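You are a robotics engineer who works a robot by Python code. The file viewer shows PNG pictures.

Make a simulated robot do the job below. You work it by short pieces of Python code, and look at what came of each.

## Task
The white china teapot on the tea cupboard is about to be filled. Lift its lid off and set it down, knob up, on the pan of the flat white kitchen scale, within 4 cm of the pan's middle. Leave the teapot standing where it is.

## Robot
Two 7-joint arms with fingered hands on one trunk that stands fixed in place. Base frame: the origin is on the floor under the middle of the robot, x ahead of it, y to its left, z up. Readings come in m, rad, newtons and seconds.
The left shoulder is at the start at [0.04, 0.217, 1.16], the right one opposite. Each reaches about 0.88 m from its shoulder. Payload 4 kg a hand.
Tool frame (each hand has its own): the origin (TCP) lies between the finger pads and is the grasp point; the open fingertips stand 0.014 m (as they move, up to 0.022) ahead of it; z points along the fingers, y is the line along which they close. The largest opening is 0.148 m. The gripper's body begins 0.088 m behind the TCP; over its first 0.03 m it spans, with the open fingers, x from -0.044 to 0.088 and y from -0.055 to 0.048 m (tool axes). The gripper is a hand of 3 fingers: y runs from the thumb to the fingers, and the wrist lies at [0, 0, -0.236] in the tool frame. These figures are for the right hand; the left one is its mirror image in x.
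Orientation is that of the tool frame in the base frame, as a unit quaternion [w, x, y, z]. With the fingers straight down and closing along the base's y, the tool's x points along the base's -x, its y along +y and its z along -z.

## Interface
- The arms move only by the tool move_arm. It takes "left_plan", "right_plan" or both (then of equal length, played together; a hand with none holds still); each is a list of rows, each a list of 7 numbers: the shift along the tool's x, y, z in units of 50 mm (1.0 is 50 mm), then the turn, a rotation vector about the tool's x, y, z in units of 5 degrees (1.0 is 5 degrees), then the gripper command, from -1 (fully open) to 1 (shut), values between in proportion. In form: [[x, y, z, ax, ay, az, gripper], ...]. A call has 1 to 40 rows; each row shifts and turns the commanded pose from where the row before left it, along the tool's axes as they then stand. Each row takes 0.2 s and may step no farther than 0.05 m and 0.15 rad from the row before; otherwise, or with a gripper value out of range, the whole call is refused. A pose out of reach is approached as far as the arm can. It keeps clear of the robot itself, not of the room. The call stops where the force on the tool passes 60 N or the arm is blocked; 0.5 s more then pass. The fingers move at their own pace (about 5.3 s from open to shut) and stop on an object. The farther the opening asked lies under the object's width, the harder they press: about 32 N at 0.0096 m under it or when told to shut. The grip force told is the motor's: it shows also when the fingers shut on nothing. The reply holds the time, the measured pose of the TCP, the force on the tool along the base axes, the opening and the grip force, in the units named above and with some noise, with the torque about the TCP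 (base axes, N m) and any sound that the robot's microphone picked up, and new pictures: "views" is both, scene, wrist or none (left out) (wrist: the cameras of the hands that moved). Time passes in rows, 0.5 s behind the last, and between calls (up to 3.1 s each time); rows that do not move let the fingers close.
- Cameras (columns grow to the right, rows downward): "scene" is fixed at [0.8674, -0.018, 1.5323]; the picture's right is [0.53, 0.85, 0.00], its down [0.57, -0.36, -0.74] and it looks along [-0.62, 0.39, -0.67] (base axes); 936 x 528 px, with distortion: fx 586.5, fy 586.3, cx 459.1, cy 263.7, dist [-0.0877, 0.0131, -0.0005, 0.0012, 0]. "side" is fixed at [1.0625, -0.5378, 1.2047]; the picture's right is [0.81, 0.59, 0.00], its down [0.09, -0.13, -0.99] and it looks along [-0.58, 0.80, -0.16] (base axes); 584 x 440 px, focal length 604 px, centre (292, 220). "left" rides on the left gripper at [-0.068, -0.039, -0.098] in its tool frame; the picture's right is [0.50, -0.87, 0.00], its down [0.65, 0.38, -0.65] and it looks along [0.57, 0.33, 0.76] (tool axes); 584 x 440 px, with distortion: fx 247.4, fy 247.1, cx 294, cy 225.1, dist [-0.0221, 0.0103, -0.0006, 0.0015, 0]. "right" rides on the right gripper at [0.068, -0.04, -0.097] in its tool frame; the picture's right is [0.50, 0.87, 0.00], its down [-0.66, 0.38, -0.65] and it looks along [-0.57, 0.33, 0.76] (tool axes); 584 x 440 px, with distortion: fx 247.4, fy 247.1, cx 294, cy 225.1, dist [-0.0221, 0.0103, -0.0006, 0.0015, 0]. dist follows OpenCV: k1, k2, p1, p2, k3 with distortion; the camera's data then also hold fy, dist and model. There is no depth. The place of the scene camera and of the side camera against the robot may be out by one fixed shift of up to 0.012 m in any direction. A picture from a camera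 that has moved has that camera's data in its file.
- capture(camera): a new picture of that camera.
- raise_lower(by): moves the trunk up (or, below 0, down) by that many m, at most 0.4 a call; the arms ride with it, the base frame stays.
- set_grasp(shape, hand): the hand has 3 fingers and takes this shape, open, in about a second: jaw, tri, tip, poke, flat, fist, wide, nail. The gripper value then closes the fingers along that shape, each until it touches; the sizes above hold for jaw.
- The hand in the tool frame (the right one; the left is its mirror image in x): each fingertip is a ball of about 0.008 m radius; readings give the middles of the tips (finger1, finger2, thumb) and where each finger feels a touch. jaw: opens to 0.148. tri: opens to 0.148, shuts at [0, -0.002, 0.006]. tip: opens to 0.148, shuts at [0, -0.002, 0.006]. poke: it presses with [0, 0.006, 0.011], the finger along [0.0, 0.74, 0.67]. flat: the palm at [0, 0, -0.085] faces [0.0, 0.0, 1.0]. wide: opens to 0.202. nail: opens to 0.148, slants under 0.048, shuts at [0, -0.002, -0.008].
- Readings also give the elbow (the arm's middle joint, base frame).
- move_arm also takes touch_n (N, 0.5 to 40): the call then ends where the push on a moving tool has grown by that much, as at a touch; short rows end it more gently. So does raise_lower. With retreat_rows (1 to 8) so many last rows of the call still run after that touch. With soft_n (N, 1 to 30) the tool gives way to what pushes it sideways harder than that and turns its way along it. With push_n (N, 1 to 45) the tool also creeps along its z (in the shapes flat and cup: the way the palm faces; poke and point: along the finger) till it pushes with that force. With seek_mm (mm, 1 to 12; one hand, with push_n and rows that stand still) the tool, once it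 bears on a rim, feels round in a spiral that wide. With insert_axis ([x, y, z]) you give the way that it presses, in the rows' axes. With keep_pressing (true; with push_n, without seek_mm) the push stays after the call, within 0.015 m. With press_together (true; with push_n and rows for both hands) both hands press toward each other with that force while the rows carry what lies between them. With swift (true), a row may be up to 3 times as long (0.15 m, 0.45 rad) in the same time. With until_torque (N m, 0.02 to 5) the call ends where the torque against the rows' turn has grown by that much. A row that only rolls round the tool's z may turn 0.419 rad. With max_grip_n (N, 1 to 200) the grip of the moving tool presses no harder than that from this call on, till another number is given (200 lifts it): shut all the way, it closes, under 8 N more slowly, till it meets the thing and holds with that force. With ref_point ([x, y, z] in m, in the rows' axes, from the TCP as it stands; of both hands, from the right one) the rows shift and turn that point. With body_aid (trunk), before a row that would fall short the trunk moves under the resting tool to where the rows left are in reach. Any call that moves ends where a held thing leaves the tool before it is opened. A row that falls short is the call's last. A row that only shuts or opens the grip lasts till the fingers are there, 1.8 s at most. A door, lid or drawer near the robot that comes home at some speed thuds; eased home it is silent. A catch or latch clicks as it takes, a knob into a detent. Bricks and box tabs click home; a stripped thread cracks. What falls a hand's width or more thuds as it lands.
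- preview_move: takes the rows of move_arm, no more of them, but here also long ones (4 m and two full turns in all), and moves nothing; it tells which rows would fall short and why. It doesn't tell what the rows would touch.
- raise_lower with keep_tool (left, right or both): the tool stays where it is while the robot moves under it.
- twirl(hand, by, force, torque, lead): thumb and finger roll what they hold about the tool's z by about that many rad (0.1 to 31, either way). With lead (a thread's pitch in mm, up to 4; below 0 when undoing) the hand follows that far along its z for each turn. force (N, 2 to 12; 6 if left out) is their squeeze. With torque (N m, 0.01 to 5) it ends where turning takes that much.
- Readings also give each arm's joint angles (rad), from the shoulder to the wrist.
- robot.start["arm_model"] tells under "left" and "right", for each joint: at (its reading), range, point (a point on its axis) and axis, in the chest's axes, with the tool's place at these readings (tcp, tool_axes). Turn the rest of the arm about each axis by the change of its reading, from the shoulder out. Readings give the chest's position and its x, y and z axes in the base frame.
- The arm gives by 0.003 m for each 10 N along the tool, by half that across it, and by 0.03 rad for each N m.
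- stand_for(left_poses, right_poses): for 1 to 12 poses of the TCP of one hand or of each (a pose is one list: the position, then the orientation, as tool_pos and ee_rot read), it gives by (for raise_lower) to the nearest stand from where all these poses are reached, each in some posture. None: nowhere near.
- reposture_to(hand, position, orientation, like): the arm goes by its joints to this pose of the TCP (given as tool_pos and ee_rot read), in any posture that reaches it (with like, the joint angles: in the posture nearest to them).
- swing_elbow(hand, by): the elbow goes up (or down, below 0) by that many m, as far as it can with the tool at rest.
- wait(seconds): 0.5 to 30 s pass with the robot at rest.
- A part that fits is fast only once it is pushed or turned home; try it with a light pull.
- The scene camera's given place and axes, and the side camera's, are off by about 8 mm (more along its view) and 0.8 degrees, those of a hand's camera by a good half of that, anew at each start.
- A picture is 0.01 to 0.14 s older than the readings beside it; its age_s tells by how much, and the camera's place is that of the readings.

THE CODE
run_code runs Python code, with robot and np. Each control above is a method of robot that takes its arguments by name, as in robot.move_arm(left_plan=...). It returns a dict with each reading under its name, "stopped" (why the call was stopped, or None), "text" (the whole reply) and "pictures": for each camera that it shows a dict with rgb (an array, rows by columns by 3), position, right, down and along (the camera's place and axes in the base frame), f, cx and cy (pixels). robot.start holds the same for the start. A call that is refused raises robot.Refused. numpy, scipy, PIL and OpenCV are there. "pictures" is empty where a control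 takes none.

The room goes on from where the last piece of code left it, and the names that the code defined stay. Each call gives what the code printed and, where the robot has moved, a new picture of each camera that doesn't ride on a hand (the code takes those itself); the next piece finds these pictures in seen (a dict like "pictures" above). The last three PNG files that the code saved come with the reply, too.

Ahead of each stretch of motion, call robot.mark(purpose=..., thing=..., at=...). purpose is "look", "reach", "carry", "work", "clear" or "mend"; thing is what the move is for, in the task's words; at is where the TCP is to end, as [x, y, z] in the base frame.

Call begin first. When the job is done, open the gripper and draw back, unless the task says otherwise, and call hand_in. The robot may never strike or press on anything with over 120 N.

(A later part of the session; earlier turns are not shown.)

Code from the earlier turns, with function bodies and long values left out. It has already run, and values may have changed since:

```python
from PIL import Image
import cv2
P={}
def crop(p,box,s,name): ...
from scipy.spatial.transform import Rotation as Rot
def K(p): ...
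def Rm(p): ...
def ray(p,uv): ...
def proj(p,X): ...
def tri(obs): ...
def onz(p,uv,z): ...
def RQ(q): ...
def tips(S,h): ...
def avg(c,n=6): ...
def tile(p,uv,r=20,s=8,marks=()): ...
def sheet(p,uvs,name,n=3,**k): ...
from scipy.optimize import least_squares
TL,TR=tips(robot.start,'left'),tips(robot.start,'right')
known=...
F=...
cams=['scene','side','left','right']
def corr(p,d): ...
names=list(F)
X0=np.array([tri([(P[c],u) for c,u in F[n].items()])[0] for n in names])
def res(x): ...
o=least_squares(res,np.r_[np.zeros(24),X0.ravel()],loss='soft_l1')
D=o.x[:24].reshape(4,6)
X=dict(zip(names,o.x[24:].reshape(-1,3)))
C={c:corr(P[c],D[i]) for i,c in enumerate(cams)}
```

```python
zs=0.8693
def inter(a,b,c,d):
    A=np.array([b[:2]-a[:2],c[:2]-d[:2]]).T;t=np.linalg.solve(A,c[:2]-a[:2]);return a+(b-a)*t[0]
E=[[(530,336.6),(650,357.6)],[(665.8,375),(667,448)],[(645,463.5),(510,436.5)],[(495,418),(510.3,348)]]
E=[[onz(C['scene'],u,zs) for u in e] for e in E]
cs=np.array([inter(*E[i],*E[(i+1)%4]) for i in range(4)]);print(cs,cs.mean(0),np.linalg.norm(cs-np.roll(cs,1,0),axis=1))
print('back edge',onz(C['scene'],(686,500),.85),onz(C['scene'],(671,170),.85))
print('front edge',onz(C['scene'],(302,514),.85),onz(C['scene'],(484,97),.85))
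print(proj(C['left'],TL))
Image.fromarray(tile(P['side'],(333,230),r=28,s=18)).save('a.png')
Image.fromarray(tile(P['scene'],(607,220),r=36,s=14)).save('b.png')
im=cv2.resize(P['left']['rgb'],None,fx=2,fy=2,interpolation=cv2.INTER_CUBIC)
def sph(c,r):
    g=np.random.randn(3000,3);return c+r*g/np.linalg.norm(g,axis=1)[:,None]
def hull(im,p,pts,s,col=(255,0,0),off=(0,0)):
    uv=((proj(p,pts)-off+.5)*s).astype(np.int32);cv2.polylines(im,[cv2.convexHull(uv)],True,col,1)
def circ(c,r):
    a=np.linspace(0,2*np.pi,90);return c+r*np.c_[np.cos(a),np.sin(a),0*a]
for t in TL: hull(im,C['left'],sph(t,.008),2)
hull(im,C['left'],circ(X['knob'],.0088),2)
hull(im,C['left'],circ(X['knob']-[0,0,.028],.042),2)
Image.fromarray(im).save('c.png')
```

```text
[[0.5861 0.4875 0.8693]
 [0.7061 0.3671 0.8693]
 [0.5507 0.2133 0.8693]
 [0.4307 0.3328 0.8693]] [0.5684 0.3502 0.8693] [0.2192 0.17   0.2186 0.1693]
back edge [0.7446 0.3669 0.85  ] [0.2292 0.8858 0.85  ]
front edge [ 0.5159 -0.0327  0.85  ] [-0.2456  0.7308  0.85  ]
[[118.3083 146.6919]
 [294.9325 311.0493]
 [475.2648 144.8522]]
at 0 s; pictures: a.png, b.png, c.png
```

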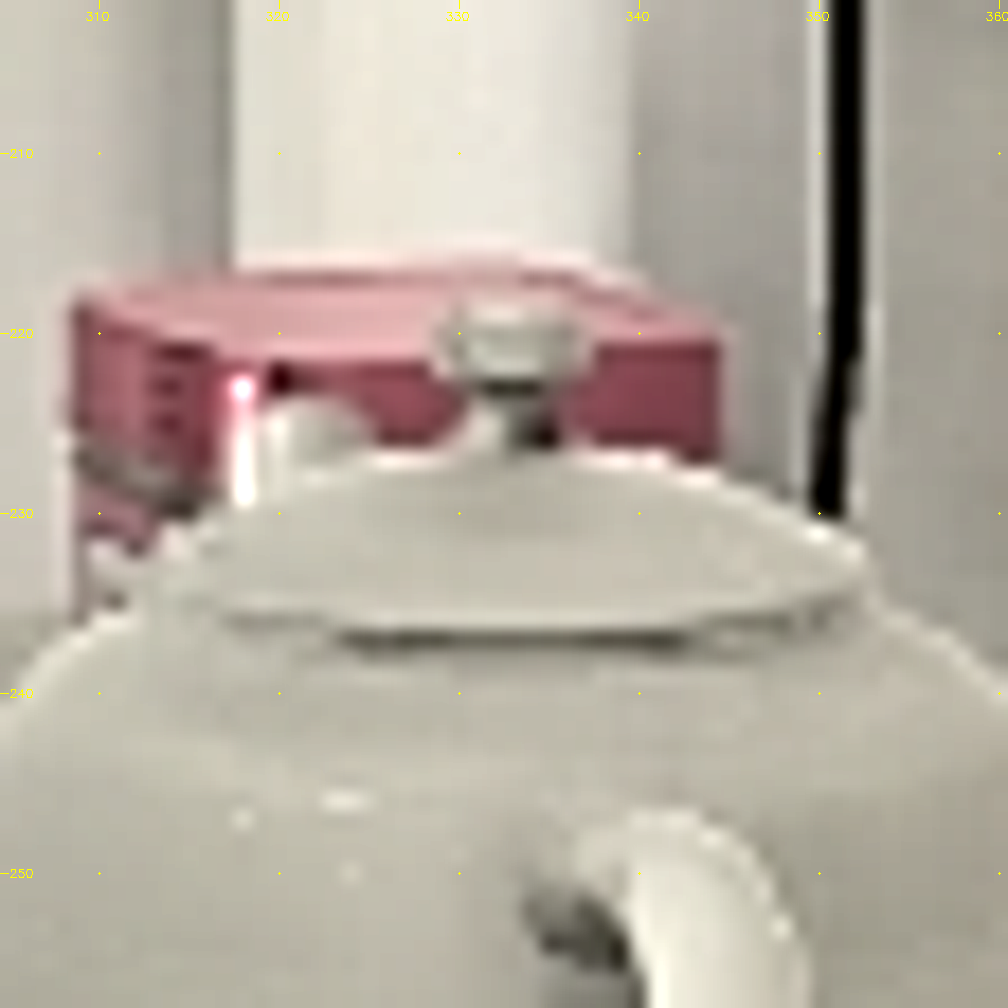

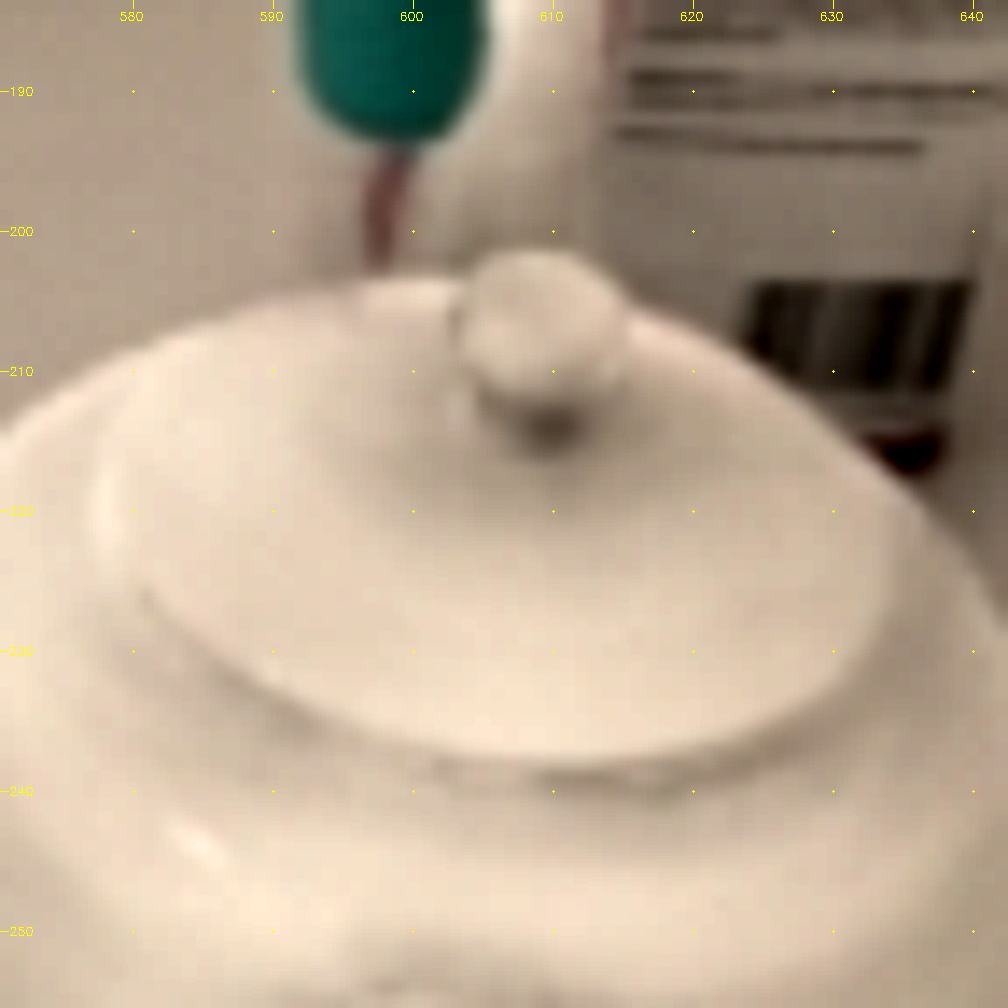

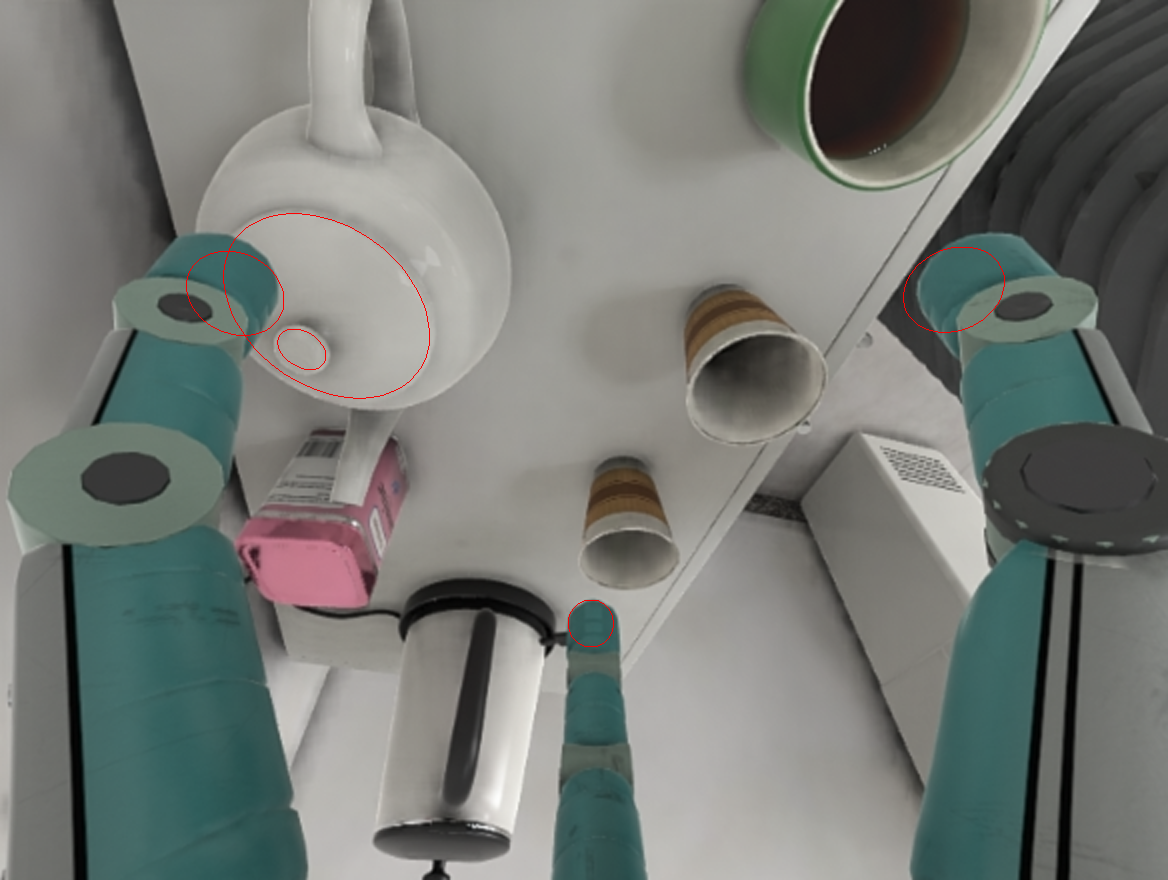

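```python
knob=X['knob'].copy(); pan=cs.mean(0)+np.array([.006,.006,0])
Rd=RQ([0,0,1,0])
def gv(w): return float(np.clip(1-2*w/.148,-1,1))
def rows_for(S,pts,g,Rg=None):
    p=np.array(S['left_tool_pos']);R=RQ(S['left_ee_rot']);rows=[];n=len(pts)
    dr=np.zeros(3) if Rg is None else (R.inv()*Rg).as_rotvec()/n
    for i,q in enumerate(pts):
        d=R.inv().apply(np.array(q)-p);p=np.array(q)
        rows.append([*map(float,d/.05),*map(float,np.degrees(dr)/5),float(g[i] if np.ndim(g) else g)]);R=R*Rot.from_rotvec(dr)
    return rows
def ease(n): t=np.arange(1,n+1)/n; return t*t*(3-2*t)
def bez(cp,n):
    from scipy.special import comb
    cp=np.array(cp,float);m=len(cp)-1;t=ease(n)[:,None]
    return sum(comb(m,i)*t**i*(1-t)**(m-i)*cp[i] for i in range(m+1))
S=robot.start
pts=[knob+[0,0,.04],knob+[0,0,.003],knob+[0,0,.06],[pan[0],pan[1],1.05],[pan[0],pan[1],.90],[pan[0],pan[1],1.05]]
print(robot.preview_move(left_plan=rows_for(S,pts,0.3))['text'])
```

```text
every row is in reach
left fingertips at the last pose, as now bent (base frame): [[0.644, 0.396, 1.045], [0.502, 0.396, 1.044], [0.573, 0.273, 1.044]]
at 0 s; pictures: scene, side
```

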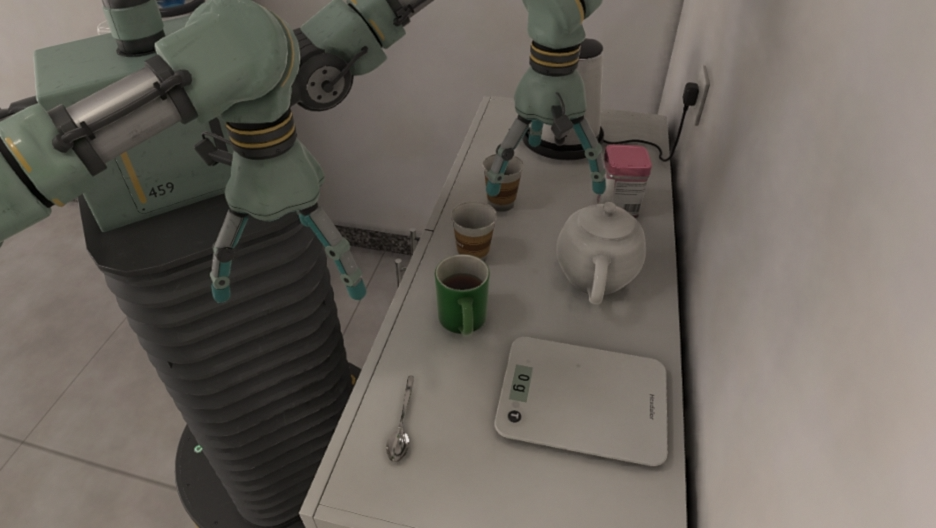

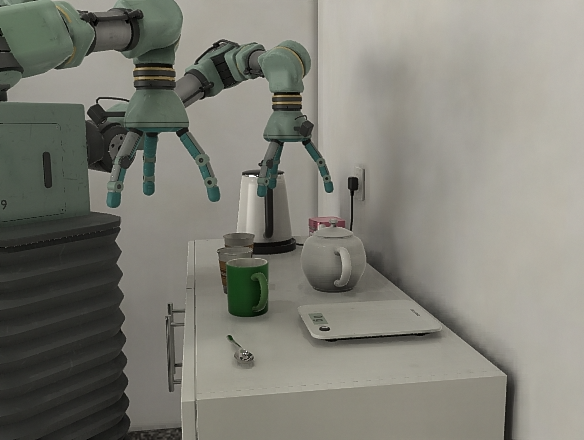

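```python
pre=np.array([knob[0],knob[1],1.030])
robot.mark(purpose='reach',thing='teapot lid',at=pre.tolist())
p0=np.array(S['left_tool_pos'])
pts=bez([p0,[pre[0],pre[1],1.07],pre],17)
S=robot.move_arm(left_plan=rows_for(S,pts,gv(.042),Rd),views='none')
print(S['text'])
def look(n=4):
    return {c:corr(avg(c,n),D[i]) for i,c in enumerate(cams[:3])}
Q=look()
T=tips(S,'left');print(T)
im=cv2.resize(Q['left']['rgb'],None,fx=2,fy=2,interpolation=cv2.INTER_CUBIC)
for t in T: hull(im,Q['left'],sph(t,.008),2)
hull(im,Q['left'],circ(knob,.009),2);hull(im,Q['left'],circ(knob-[0,0,.028],.042),2)
Image.fromarray(im).save('c.png')
Image.fromarray(tile(Q['side'],(333,212),r=36,s=14,marks=proj(Q['side'],np.vstack([T,knob])))).save('a.png')
Image.fromarray(tile(Q['scene'],(610,195),r=50,s=10,marks=proj(Q['scene'],np.vstack([T,knob])))).save('b.png')
```

```text
time_s: 4.7
left_tool_pos: [0.3857, 0.5305, 1.0299]
left_ee_rot: [0.0, -0.001, 1.0, 0.0]
left_force: [0.1, 0.2, 0.2]
left_moment: [-0.02, 0.01, -0.01]
left_grip_width: 0.0423
left_gripper_force: 0.0
left_shape: jaw
left_fingertips: [[-0.0253, 0.0142, 0.0052], [0.0253, 0.014, 0.0053], [0.0001, -0.0286, 0.0065]]
left_joint angles: [-0.234, 2.019, 0.103, 1.691, -1.644, 1.649, -1.909]
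left_elbow: [0.1093, 0.5449, 1.3091]
right_tool_pos: [0.378, 0.0611, 1.1025]
right_ee_rot: [-0.002, 0.001, 1.0, -0.001]
right_force: [-0.6, -0.5, 0.5]
right_moment: [0.02, 0.01, 0.01]
right_grip_width: 0.1479
right_gripper_force: 0.0
right_shape: jaw
right_fingertips: [[0.0712, 0.0416, 0.0063], [-0.0708, 0.0412, 0.0058], [0.0004, -0.0821, 0.0057]]
right_joint angles: [1.881, 0.073, -1.346, 1.726, -1.99, 2.187, 2.524]
right_elbow: [0.3883, -0.2163, 1.2776]
left joints allow a turn about the tool's z of: [1.047, -4.887]
trunk travel left (down, up): [-0.331, 0.175]
chest position: [0.0034, 0.003, 1.16]
chest axes: [[1.0, 0.0, -0.0037], [0.0, 1.0, -0.0024], [0.0037, 0.0024, 1.0]]
[[0.411  0.5448 1.0247]
 [0.3604 0.5444 1.0246]
 [0.3857 0.5019 1.0234]]
at 5 s; pictures: scene, side, c.png, a.png, b.png
```

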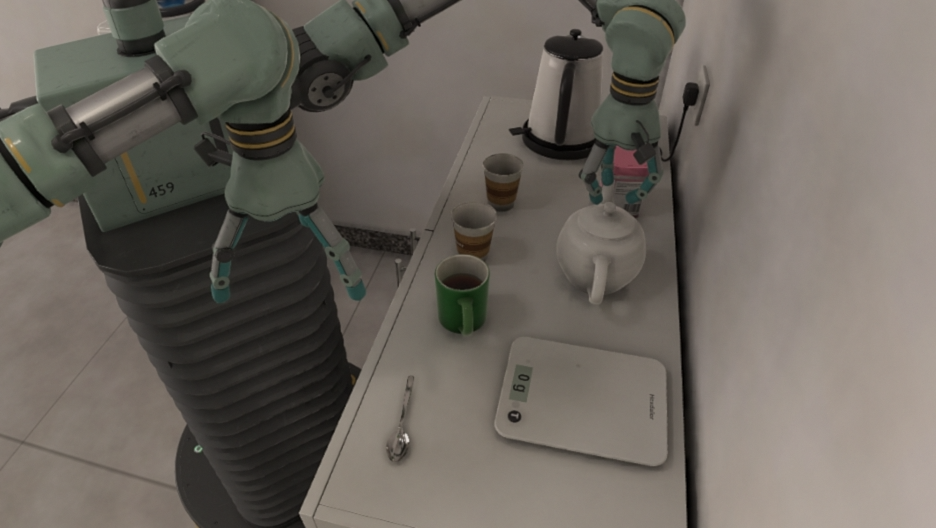

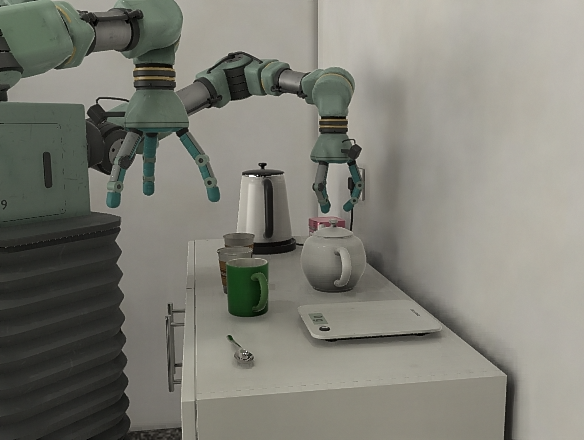

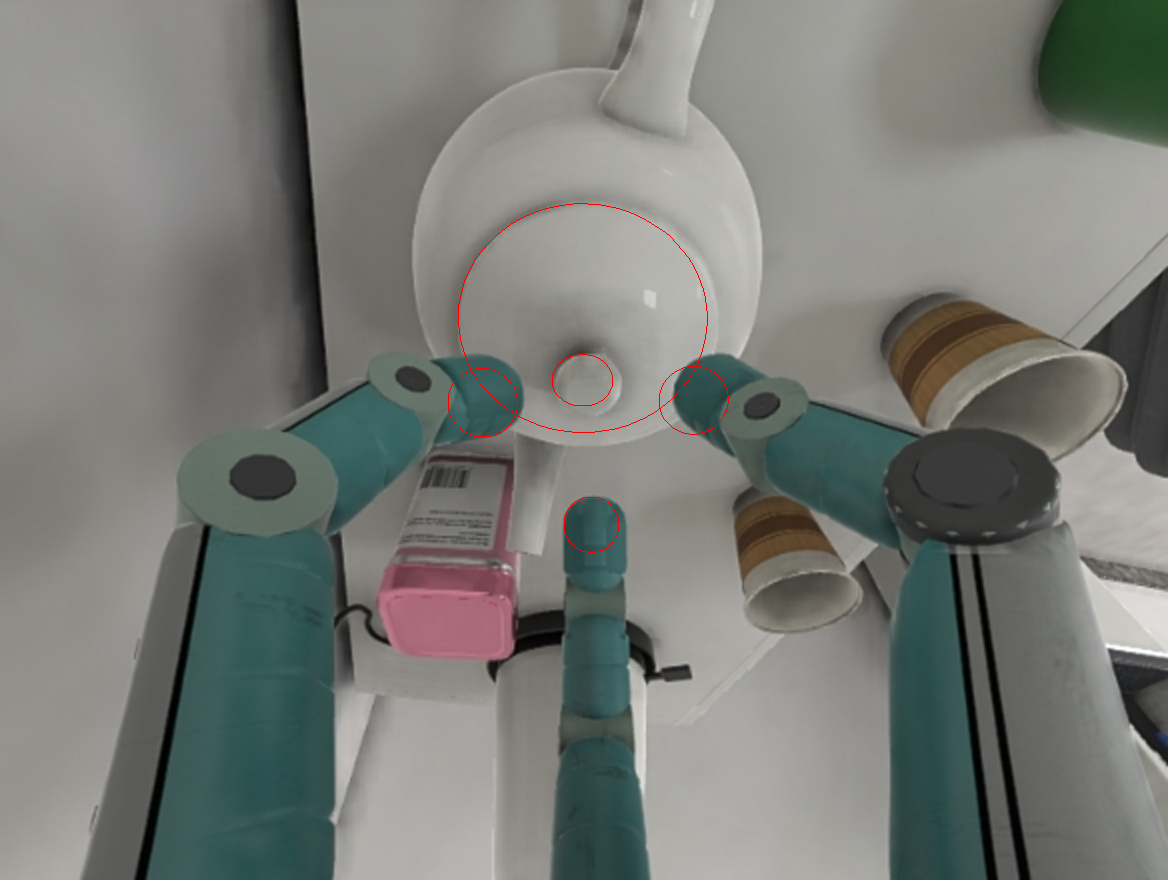

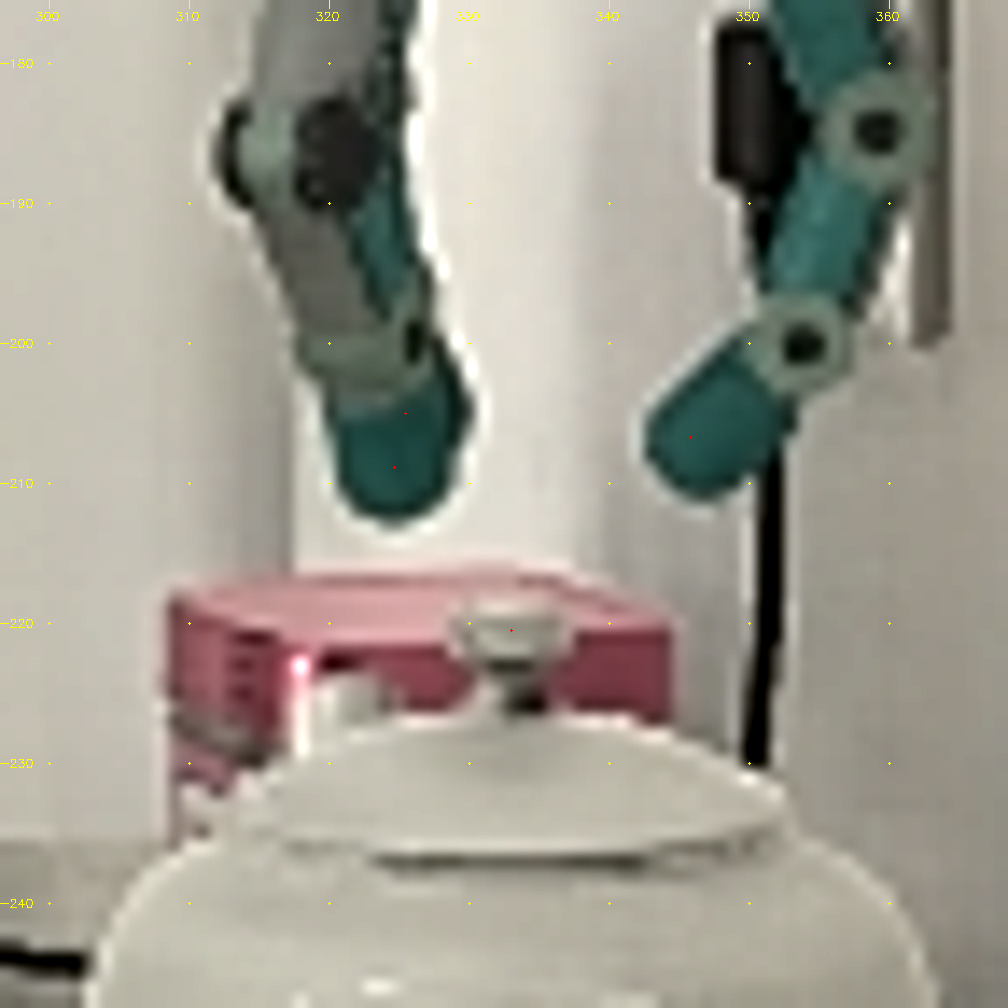

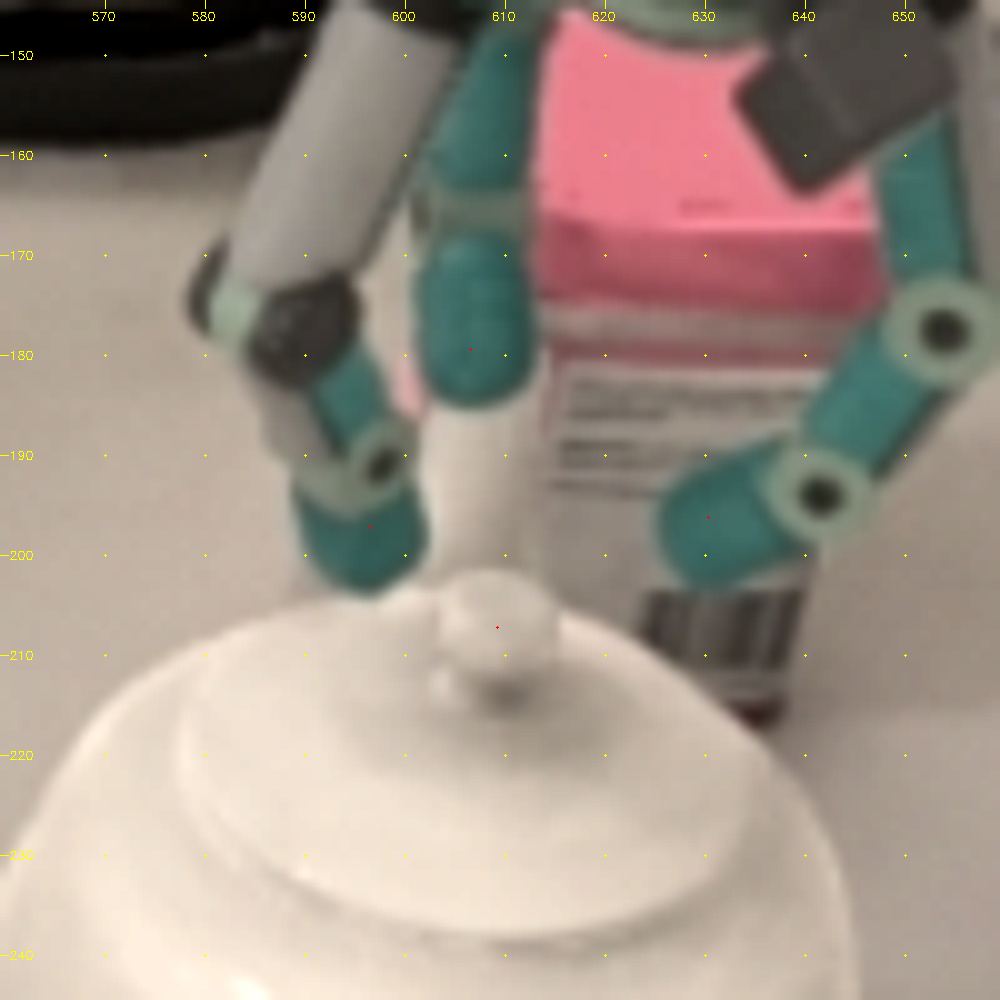

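```python
L2=avg('left',8)
known2=known+[('scene',T[0],(631,197),.7),('scene',T[1],(607,179.5),.7),('scene',T[2],(596,197.6),.7),('side',T[0],(346.4,207.2),.7),('side',T[2],(324.7,208.8),.7),
('L2',T[1],(297.3,263.5),2),('L2',T[0],(242,197.5),3),('L2',T[2],(354,197),3)]
F['knob']['L2']=(293.7,190.7)
F['cup2']['L2']=(401.3,297.3)
def res2(x):
    D=x[:24].reshape(4,6);X=x[24:].reshape(-1,3)
    C={c:corr(P[c],D[i]) for i,c in enumerate(cams)};C['L2']=corr(L2,D[2]);r=[]
    for c,Xk,uv,s in known2: r+=list((proj(C[c],Xk)[0]-uv)/s)
    for n,Xi in zip(names,X):
        for c,uv in F[n].items(): r+=list((proj(C[c],Xi)[0]-uv)/(1.5 if 'cup' in n else .6))
    for i in range(4):
        r+=list(D[i,:3]/(.01 if i<2 else .005))+list(D[i,3:]/(.012 if i<2 else .008))
    return np.array(r)
o2=least_squares(res2,o.x,loss='soft_l1')
D=o2.x[:24].reshape(4,6);print(D);X=dict(zip(names,o2.x[24:].reshape(-1,3)));print(X);print(o2.fun.round(1))
print(np.sqrt(np.diag(np.linalg.inv(o2.jac.T@o2.jac)))[24+18:24+21])
r=robot.capture(camera='left');print(r.keys());print(L2['position'])
```

```text
[[-0.0126  0.0076 -0.0009  0.0049  0.0051  0.008 ]
 [-0.008   0.0016  0.0026  0.0023 -0.0044 -0.0064]
 [-0.0021 -0.008   0.0077  0.0004 -0.0035 -0.0042]
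 [-0.0001  0.0076 -0.0033  0.0033 -0.0042 -0.0018]]
{'dTL': array([0.4786, 0.3027, 0.8701]), 'dTR': array([0.4947, 0.3196, 0.87  ]), 'dBR': array([0.5358, 0.278 , 0.8698]), 'dBL': array([0.5192, 0.2615, 0.8696]), 'spot': array([0.5252, 0.376 , 0.869 ]), 'logo': array([0.6295, 0.4158, 0.8692]), 'knob': array([0.3867, 0.5317, 0.9952]), 'cup1': array([0.24  , 0.3853, 0.9401]), 'cup2': array([0.1397, 0.5121, 0.94  ])}
[-0.5  0.8  0.3 -0.3  1.  -0.3  0.5  0.1 -0.4  0.6 -0.1 -0.4 -0.5  0.7
  0.4 -0.3  0.7 -0.1  0.1  0.2 -0.2 -0.2 -0.1  0.1  0.3 -0.1 -0.6  0.2
 -0.7 -0.6 -0.3  0.3  1.  -0.1 -0.5 -0.5  0.2  0.2  0.2 -0.9  0.3  0.7
 -1.1  0.4  0.1  0.7 -0.6 -0.2  0.5  0.2  0.3  0.3 -0.3 -0.4  0.  -0.2
 -0.3  0.1  0.4 -0.2  0.2 -0.1  0.1 -0.1 -0.2  0.2 -0.1  0.2 -0.2  0.2
  0.2 -0.1  0.2 -0.  -0.1 -0.6  0.3  0.4 -0.4  0.2 -0.2 -1.  -0.1  0.1
  0.  -0.1 -0.  -0.1 -0.1 -0.2  0.1  0.4  0.6  0.2  0.3  0.4  0.1  0.5
 -0.   0.1  0.2 -0.6 -0.1  1.4 -1.3  0.8 -0.1  0.4  0.4  0.7 -0.8  0.2
  0.3  0.2 -0.4 -0.5 -0.4 -1.6  1.5  0.  -0.4 -0.5 -0.   1.5 -0.7  0.4
 -0.5 -0.2]
[0.0012 0.0011 0.0013]
dict_keys(['stopped', 'text', 'taken', 'pictures'])
[0.4542 0.4912 1.1292]
at 5 s; pictures: none, as the robot has not moved
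```

```python
knob=X['knob'].copy()
gp=np.array([knob[0],knob[1],0.997])
robot.mark(purpose='reach',thing='teapot lid',at=gp.tolist())
pts=bez([S['left_tool_pos'],gp],8)
S=robot.move_arm(left_plan=rows_for(S,pts,gv(.036)),touch_n=4,views='none')
print(S['stopped'],S['left_tool_pos'],S['left_force'],S['left_grip_width'])
if S['stopped'] is None and np.linalg.norm(np.array(S['left_tool_pos'])-gp)<.003:
    S=robot.move_arm(left_plan=[[0,0,0,0,0,0,1]]*2,max_grip_n=10,views='none')
print(S['text'])
def show(S,kn,r=36):
    Q=look();T=tips(S,'left')
    im=cv2.resize(Q['left']['rgb'],None,fx=2,fy=2,interpolation=cv2.INTER_CUBIC)
    hull(im,Q['left'],circ(kn,.009),2);hull(im,Q['left'],circ(kn-[0,0,.028],.042),2)
    Image.fromarray(im).save('c.png')
    Image.fromarray(tile(Q['side'],proj(Q['side'],kn)[0]+[0,8],r=r,s=500//r,marks=proj(Q['side'],np.vstack([T,kn])))).save('a.png')
    Image.fromarray(tile(Q['scene'],proj(Q['scene'],kn)[0]+[0,8],r=int(r*1.4),s=360//r,marks=proj(Q['scene'],np.vstack([T,kn])))).save('b.png')
    return Q
Q=show(S,knob)
```

```text
None [0.3891, 0.5323, 0.9988] [0.1, -0.8, 0.0] 0.0367
time_s: 6.8
left_tool_pos: [0.3891, 0.5323, 0.9988]
left_ee_rot: [0.0, 0.0, 1.0, 0.0]
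left_force: [0.1, -0.8, 0.0]
left_moment: [0.02, -0.02, -0.05]
left_grip_width: 0.0367
left_gripper_force: 0.0
left_shape: jaw
left_fingertips: [[-0.0218, 0.0131, 0.0056], [0.0224, 0.0135, 0.0059], [-0.0002, -0.0258, 0.0063]]
left_joint angles: [-0.295, 1.97, 0.124, 1.712, -1.684, 1.595, -1.861]
left_elbow: [0.1101, 0.5519, 1.2936]
right_tool_pos: [0.3781, 0.0611, 1.1024]
right_ee_rot: [-0.002, 0.001, 1.0, -0.001]
right_force: [0.1, 0.4, -0.2]
right_moment: [-0.02, -0.03, -0.02]
right_grip_width: 0.1479
right_gripper_force: 0.1
right_shape: jaw
right_fingertips: [[0.0712, 0.0416, 0.0063], [-0.0708, 0.0412, 0.0058], [0.0004, -0.0821, 0.0057]]
right_joint angles: [1.88, 0.073, -1.346, 1.728, -1.991, 2.187, 2.524]
right_elbow: [0.3883, -0.2163, 1.2776]
left joints allow a turn about the tool's z of: [1.047, -4.887]
trunk travel left (down, up): [-0.331, 0.175]
chest position: [0.0035, 0.0031, 1.1603]
chest axes: [[1.0, 0.0, -0.0038], [0.0, 1.0, -0.0024], [0.0038, 0.0024, 1.0]]
at 7 s; pictures: scene, side, c.png, a.png, b.png
```

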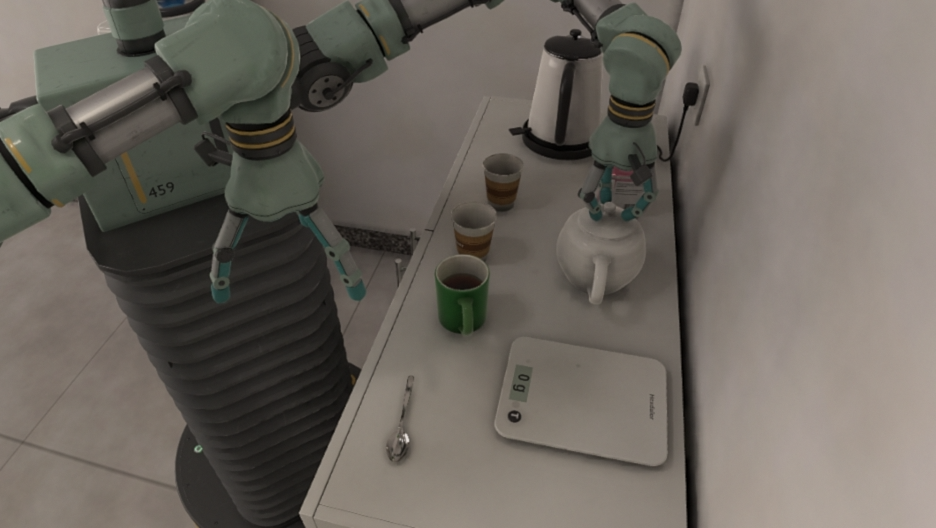

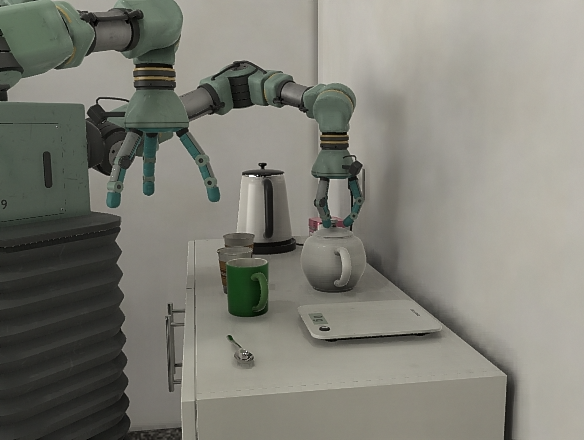

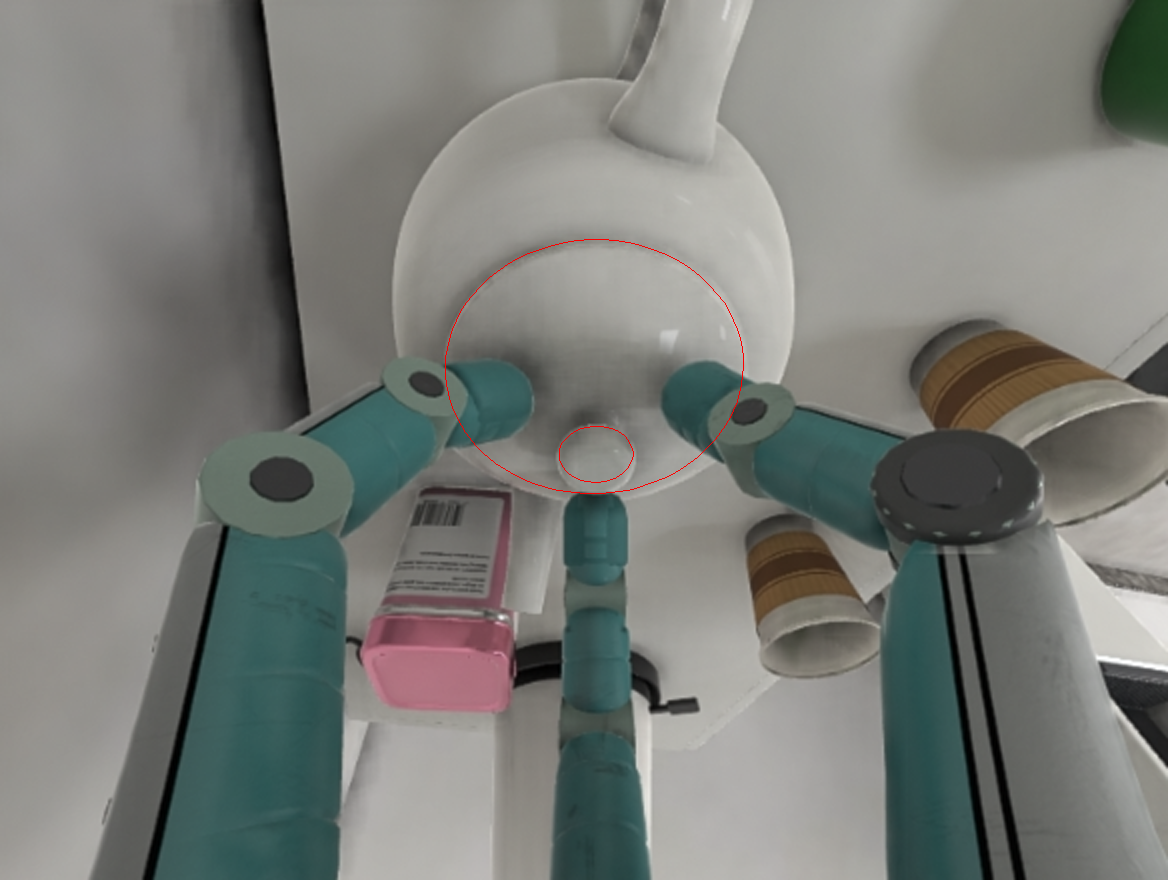

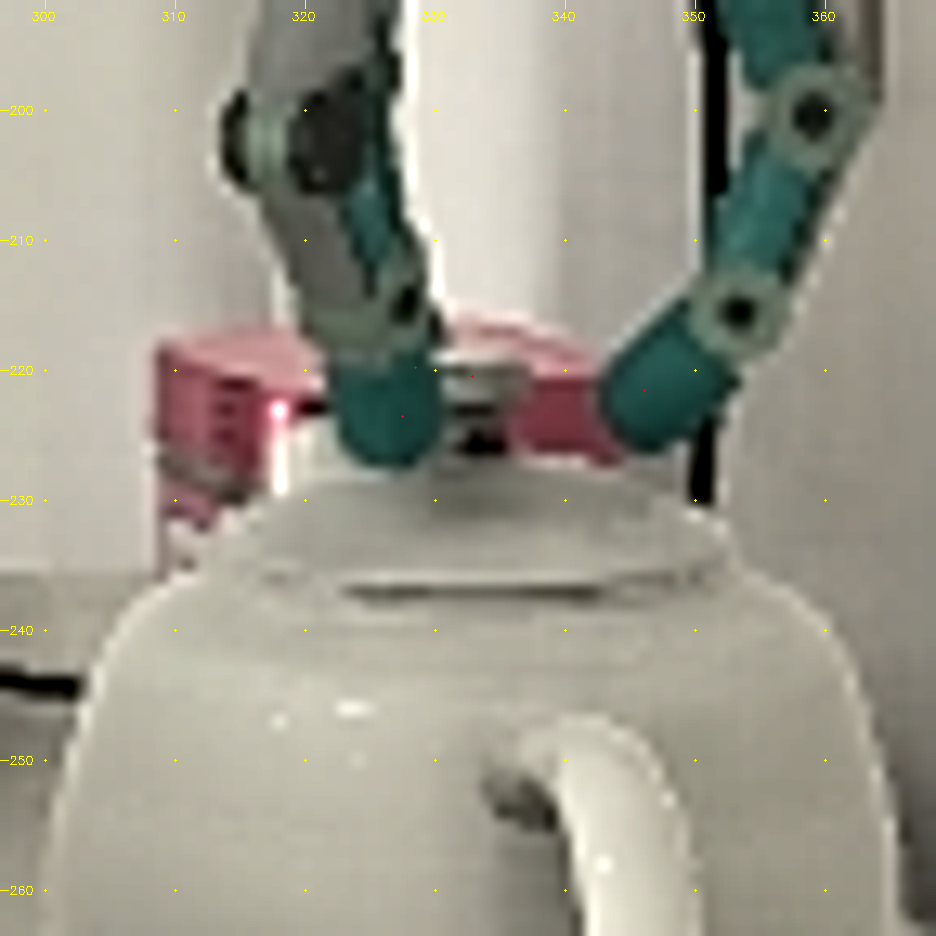

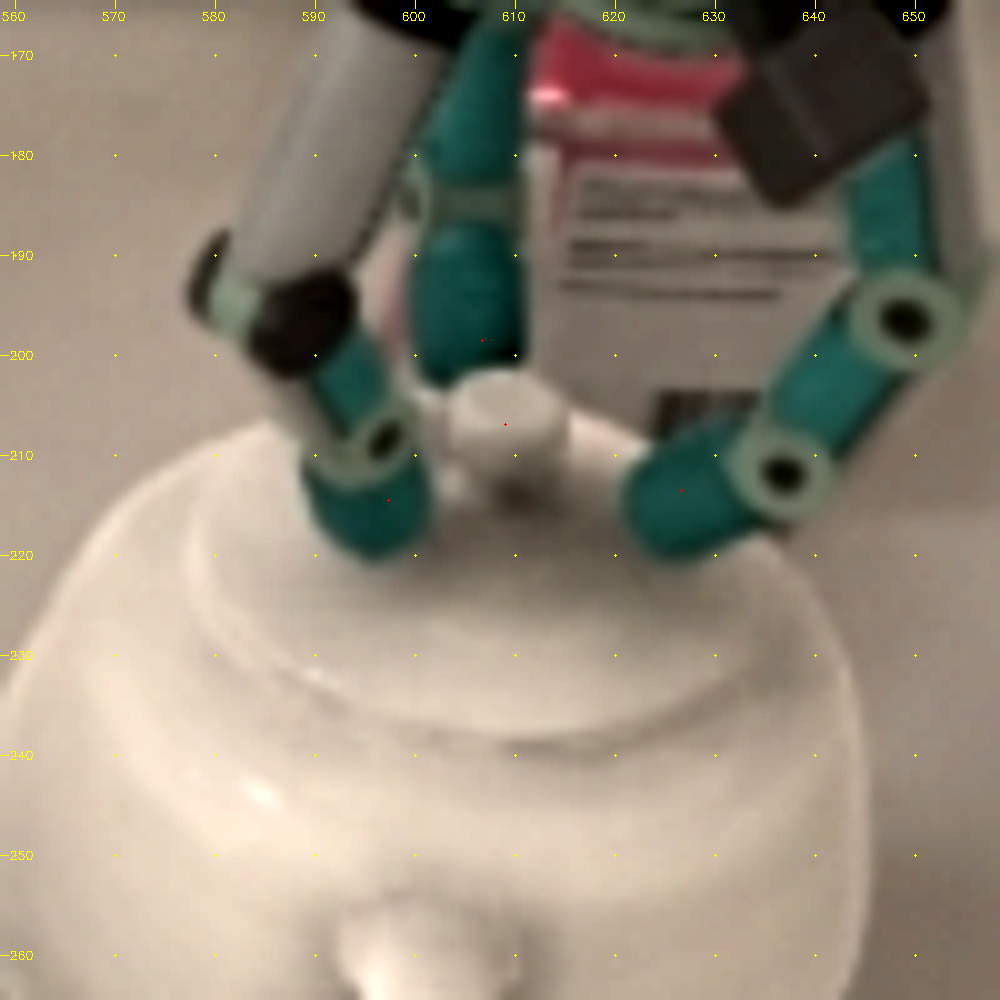

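```python
print(avg('left',8)['position']-[.068,-.039,.098])
robot.mark(purpose='reach',thing='teapot lid',at=gp.tolist())
p0=np.array(S['left_tool_pos'])
pts=bez([p0,p0+[-.0018,0,-.0015]],2)
S=robot.move_arm(left_plan=rows_for(S,pts,[gv(.031),gv(.026)])+[[0,0,0,0,0,0,1]]*2,max_grip_n=10,views='none')
print(S['text'])
Q=show(S,knob)
```

```text
[0.3871 0.5316 0.9987]
time_s: 8.5
left_tool_pos: [0.3876, 0.5315, 0.9956]
left_ee_rot: [0.0, -0.001, 1.0, 0.0]
left_force: [-0.2, 0.3, 0.1]
left_mean force: [0.21, 0.16, -0.25]
left_moment: [0.01, -0.02, 0.0]
left_grip_width: 0.0156
left_gripper_force: 9.8
left_shape: jaw
left_fingertips: [[-0.0129, 0.0069, 0.0061], [0.0126, 0.0078, 0.0055], [0.0001, -0.0146, 0.0054]]
left_touch: [[-0.0091, 0.0054, 0.0059], [0.0091, 0.0044, 0.0062], [0.0001, -0.009, 0.0051]]
left_joint angles: [-0.284, 1.965, 0.113, 1.719, -1.689, 1.593, -1.857]
left_elbow: [0.108, 0.552, 1.2893]
right_tool_pos: [0.3781, 0.0612, 1.1025]
right_ee_rot: [-0.002, 0.001, 1.0, -0.001]
right_force: [0.3, -0.5, -0.3]
right_mean force: [-0.01, 0.39, 0.38]
right_moment: [-0.02, -0.02, 0.03]
right_grip_width: 0.1479
right_gripper_force: 0.0
right_shape: jaw
right_fingertips: [[0.0712, 0.0416, 0.0063], [-0.0708, 0.0412, 0.0058], [0.0004, -0.0821, 0.0057]]
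right_joint angles: [1.88, 0.073, -1.346, 1.728, -1.991, 2.187, 2.524]
right_elbow: [0.3883, -0.2163, 1.2776]
left joints allow a turn about the tool's z of: [1.047, -4.887]
trunk travel left (down, up): [-0.331, 0.175]
chest position: [0.0035, 0.0032, 1.1603]
chest axes: [[1.0, 0.0, -0.0038], [0.0, 1.0, -0.0025], [0.0038, 0.0025, 1.0]]
at 9 s; pictures: scene, side, c.png, a.png, b.png
```

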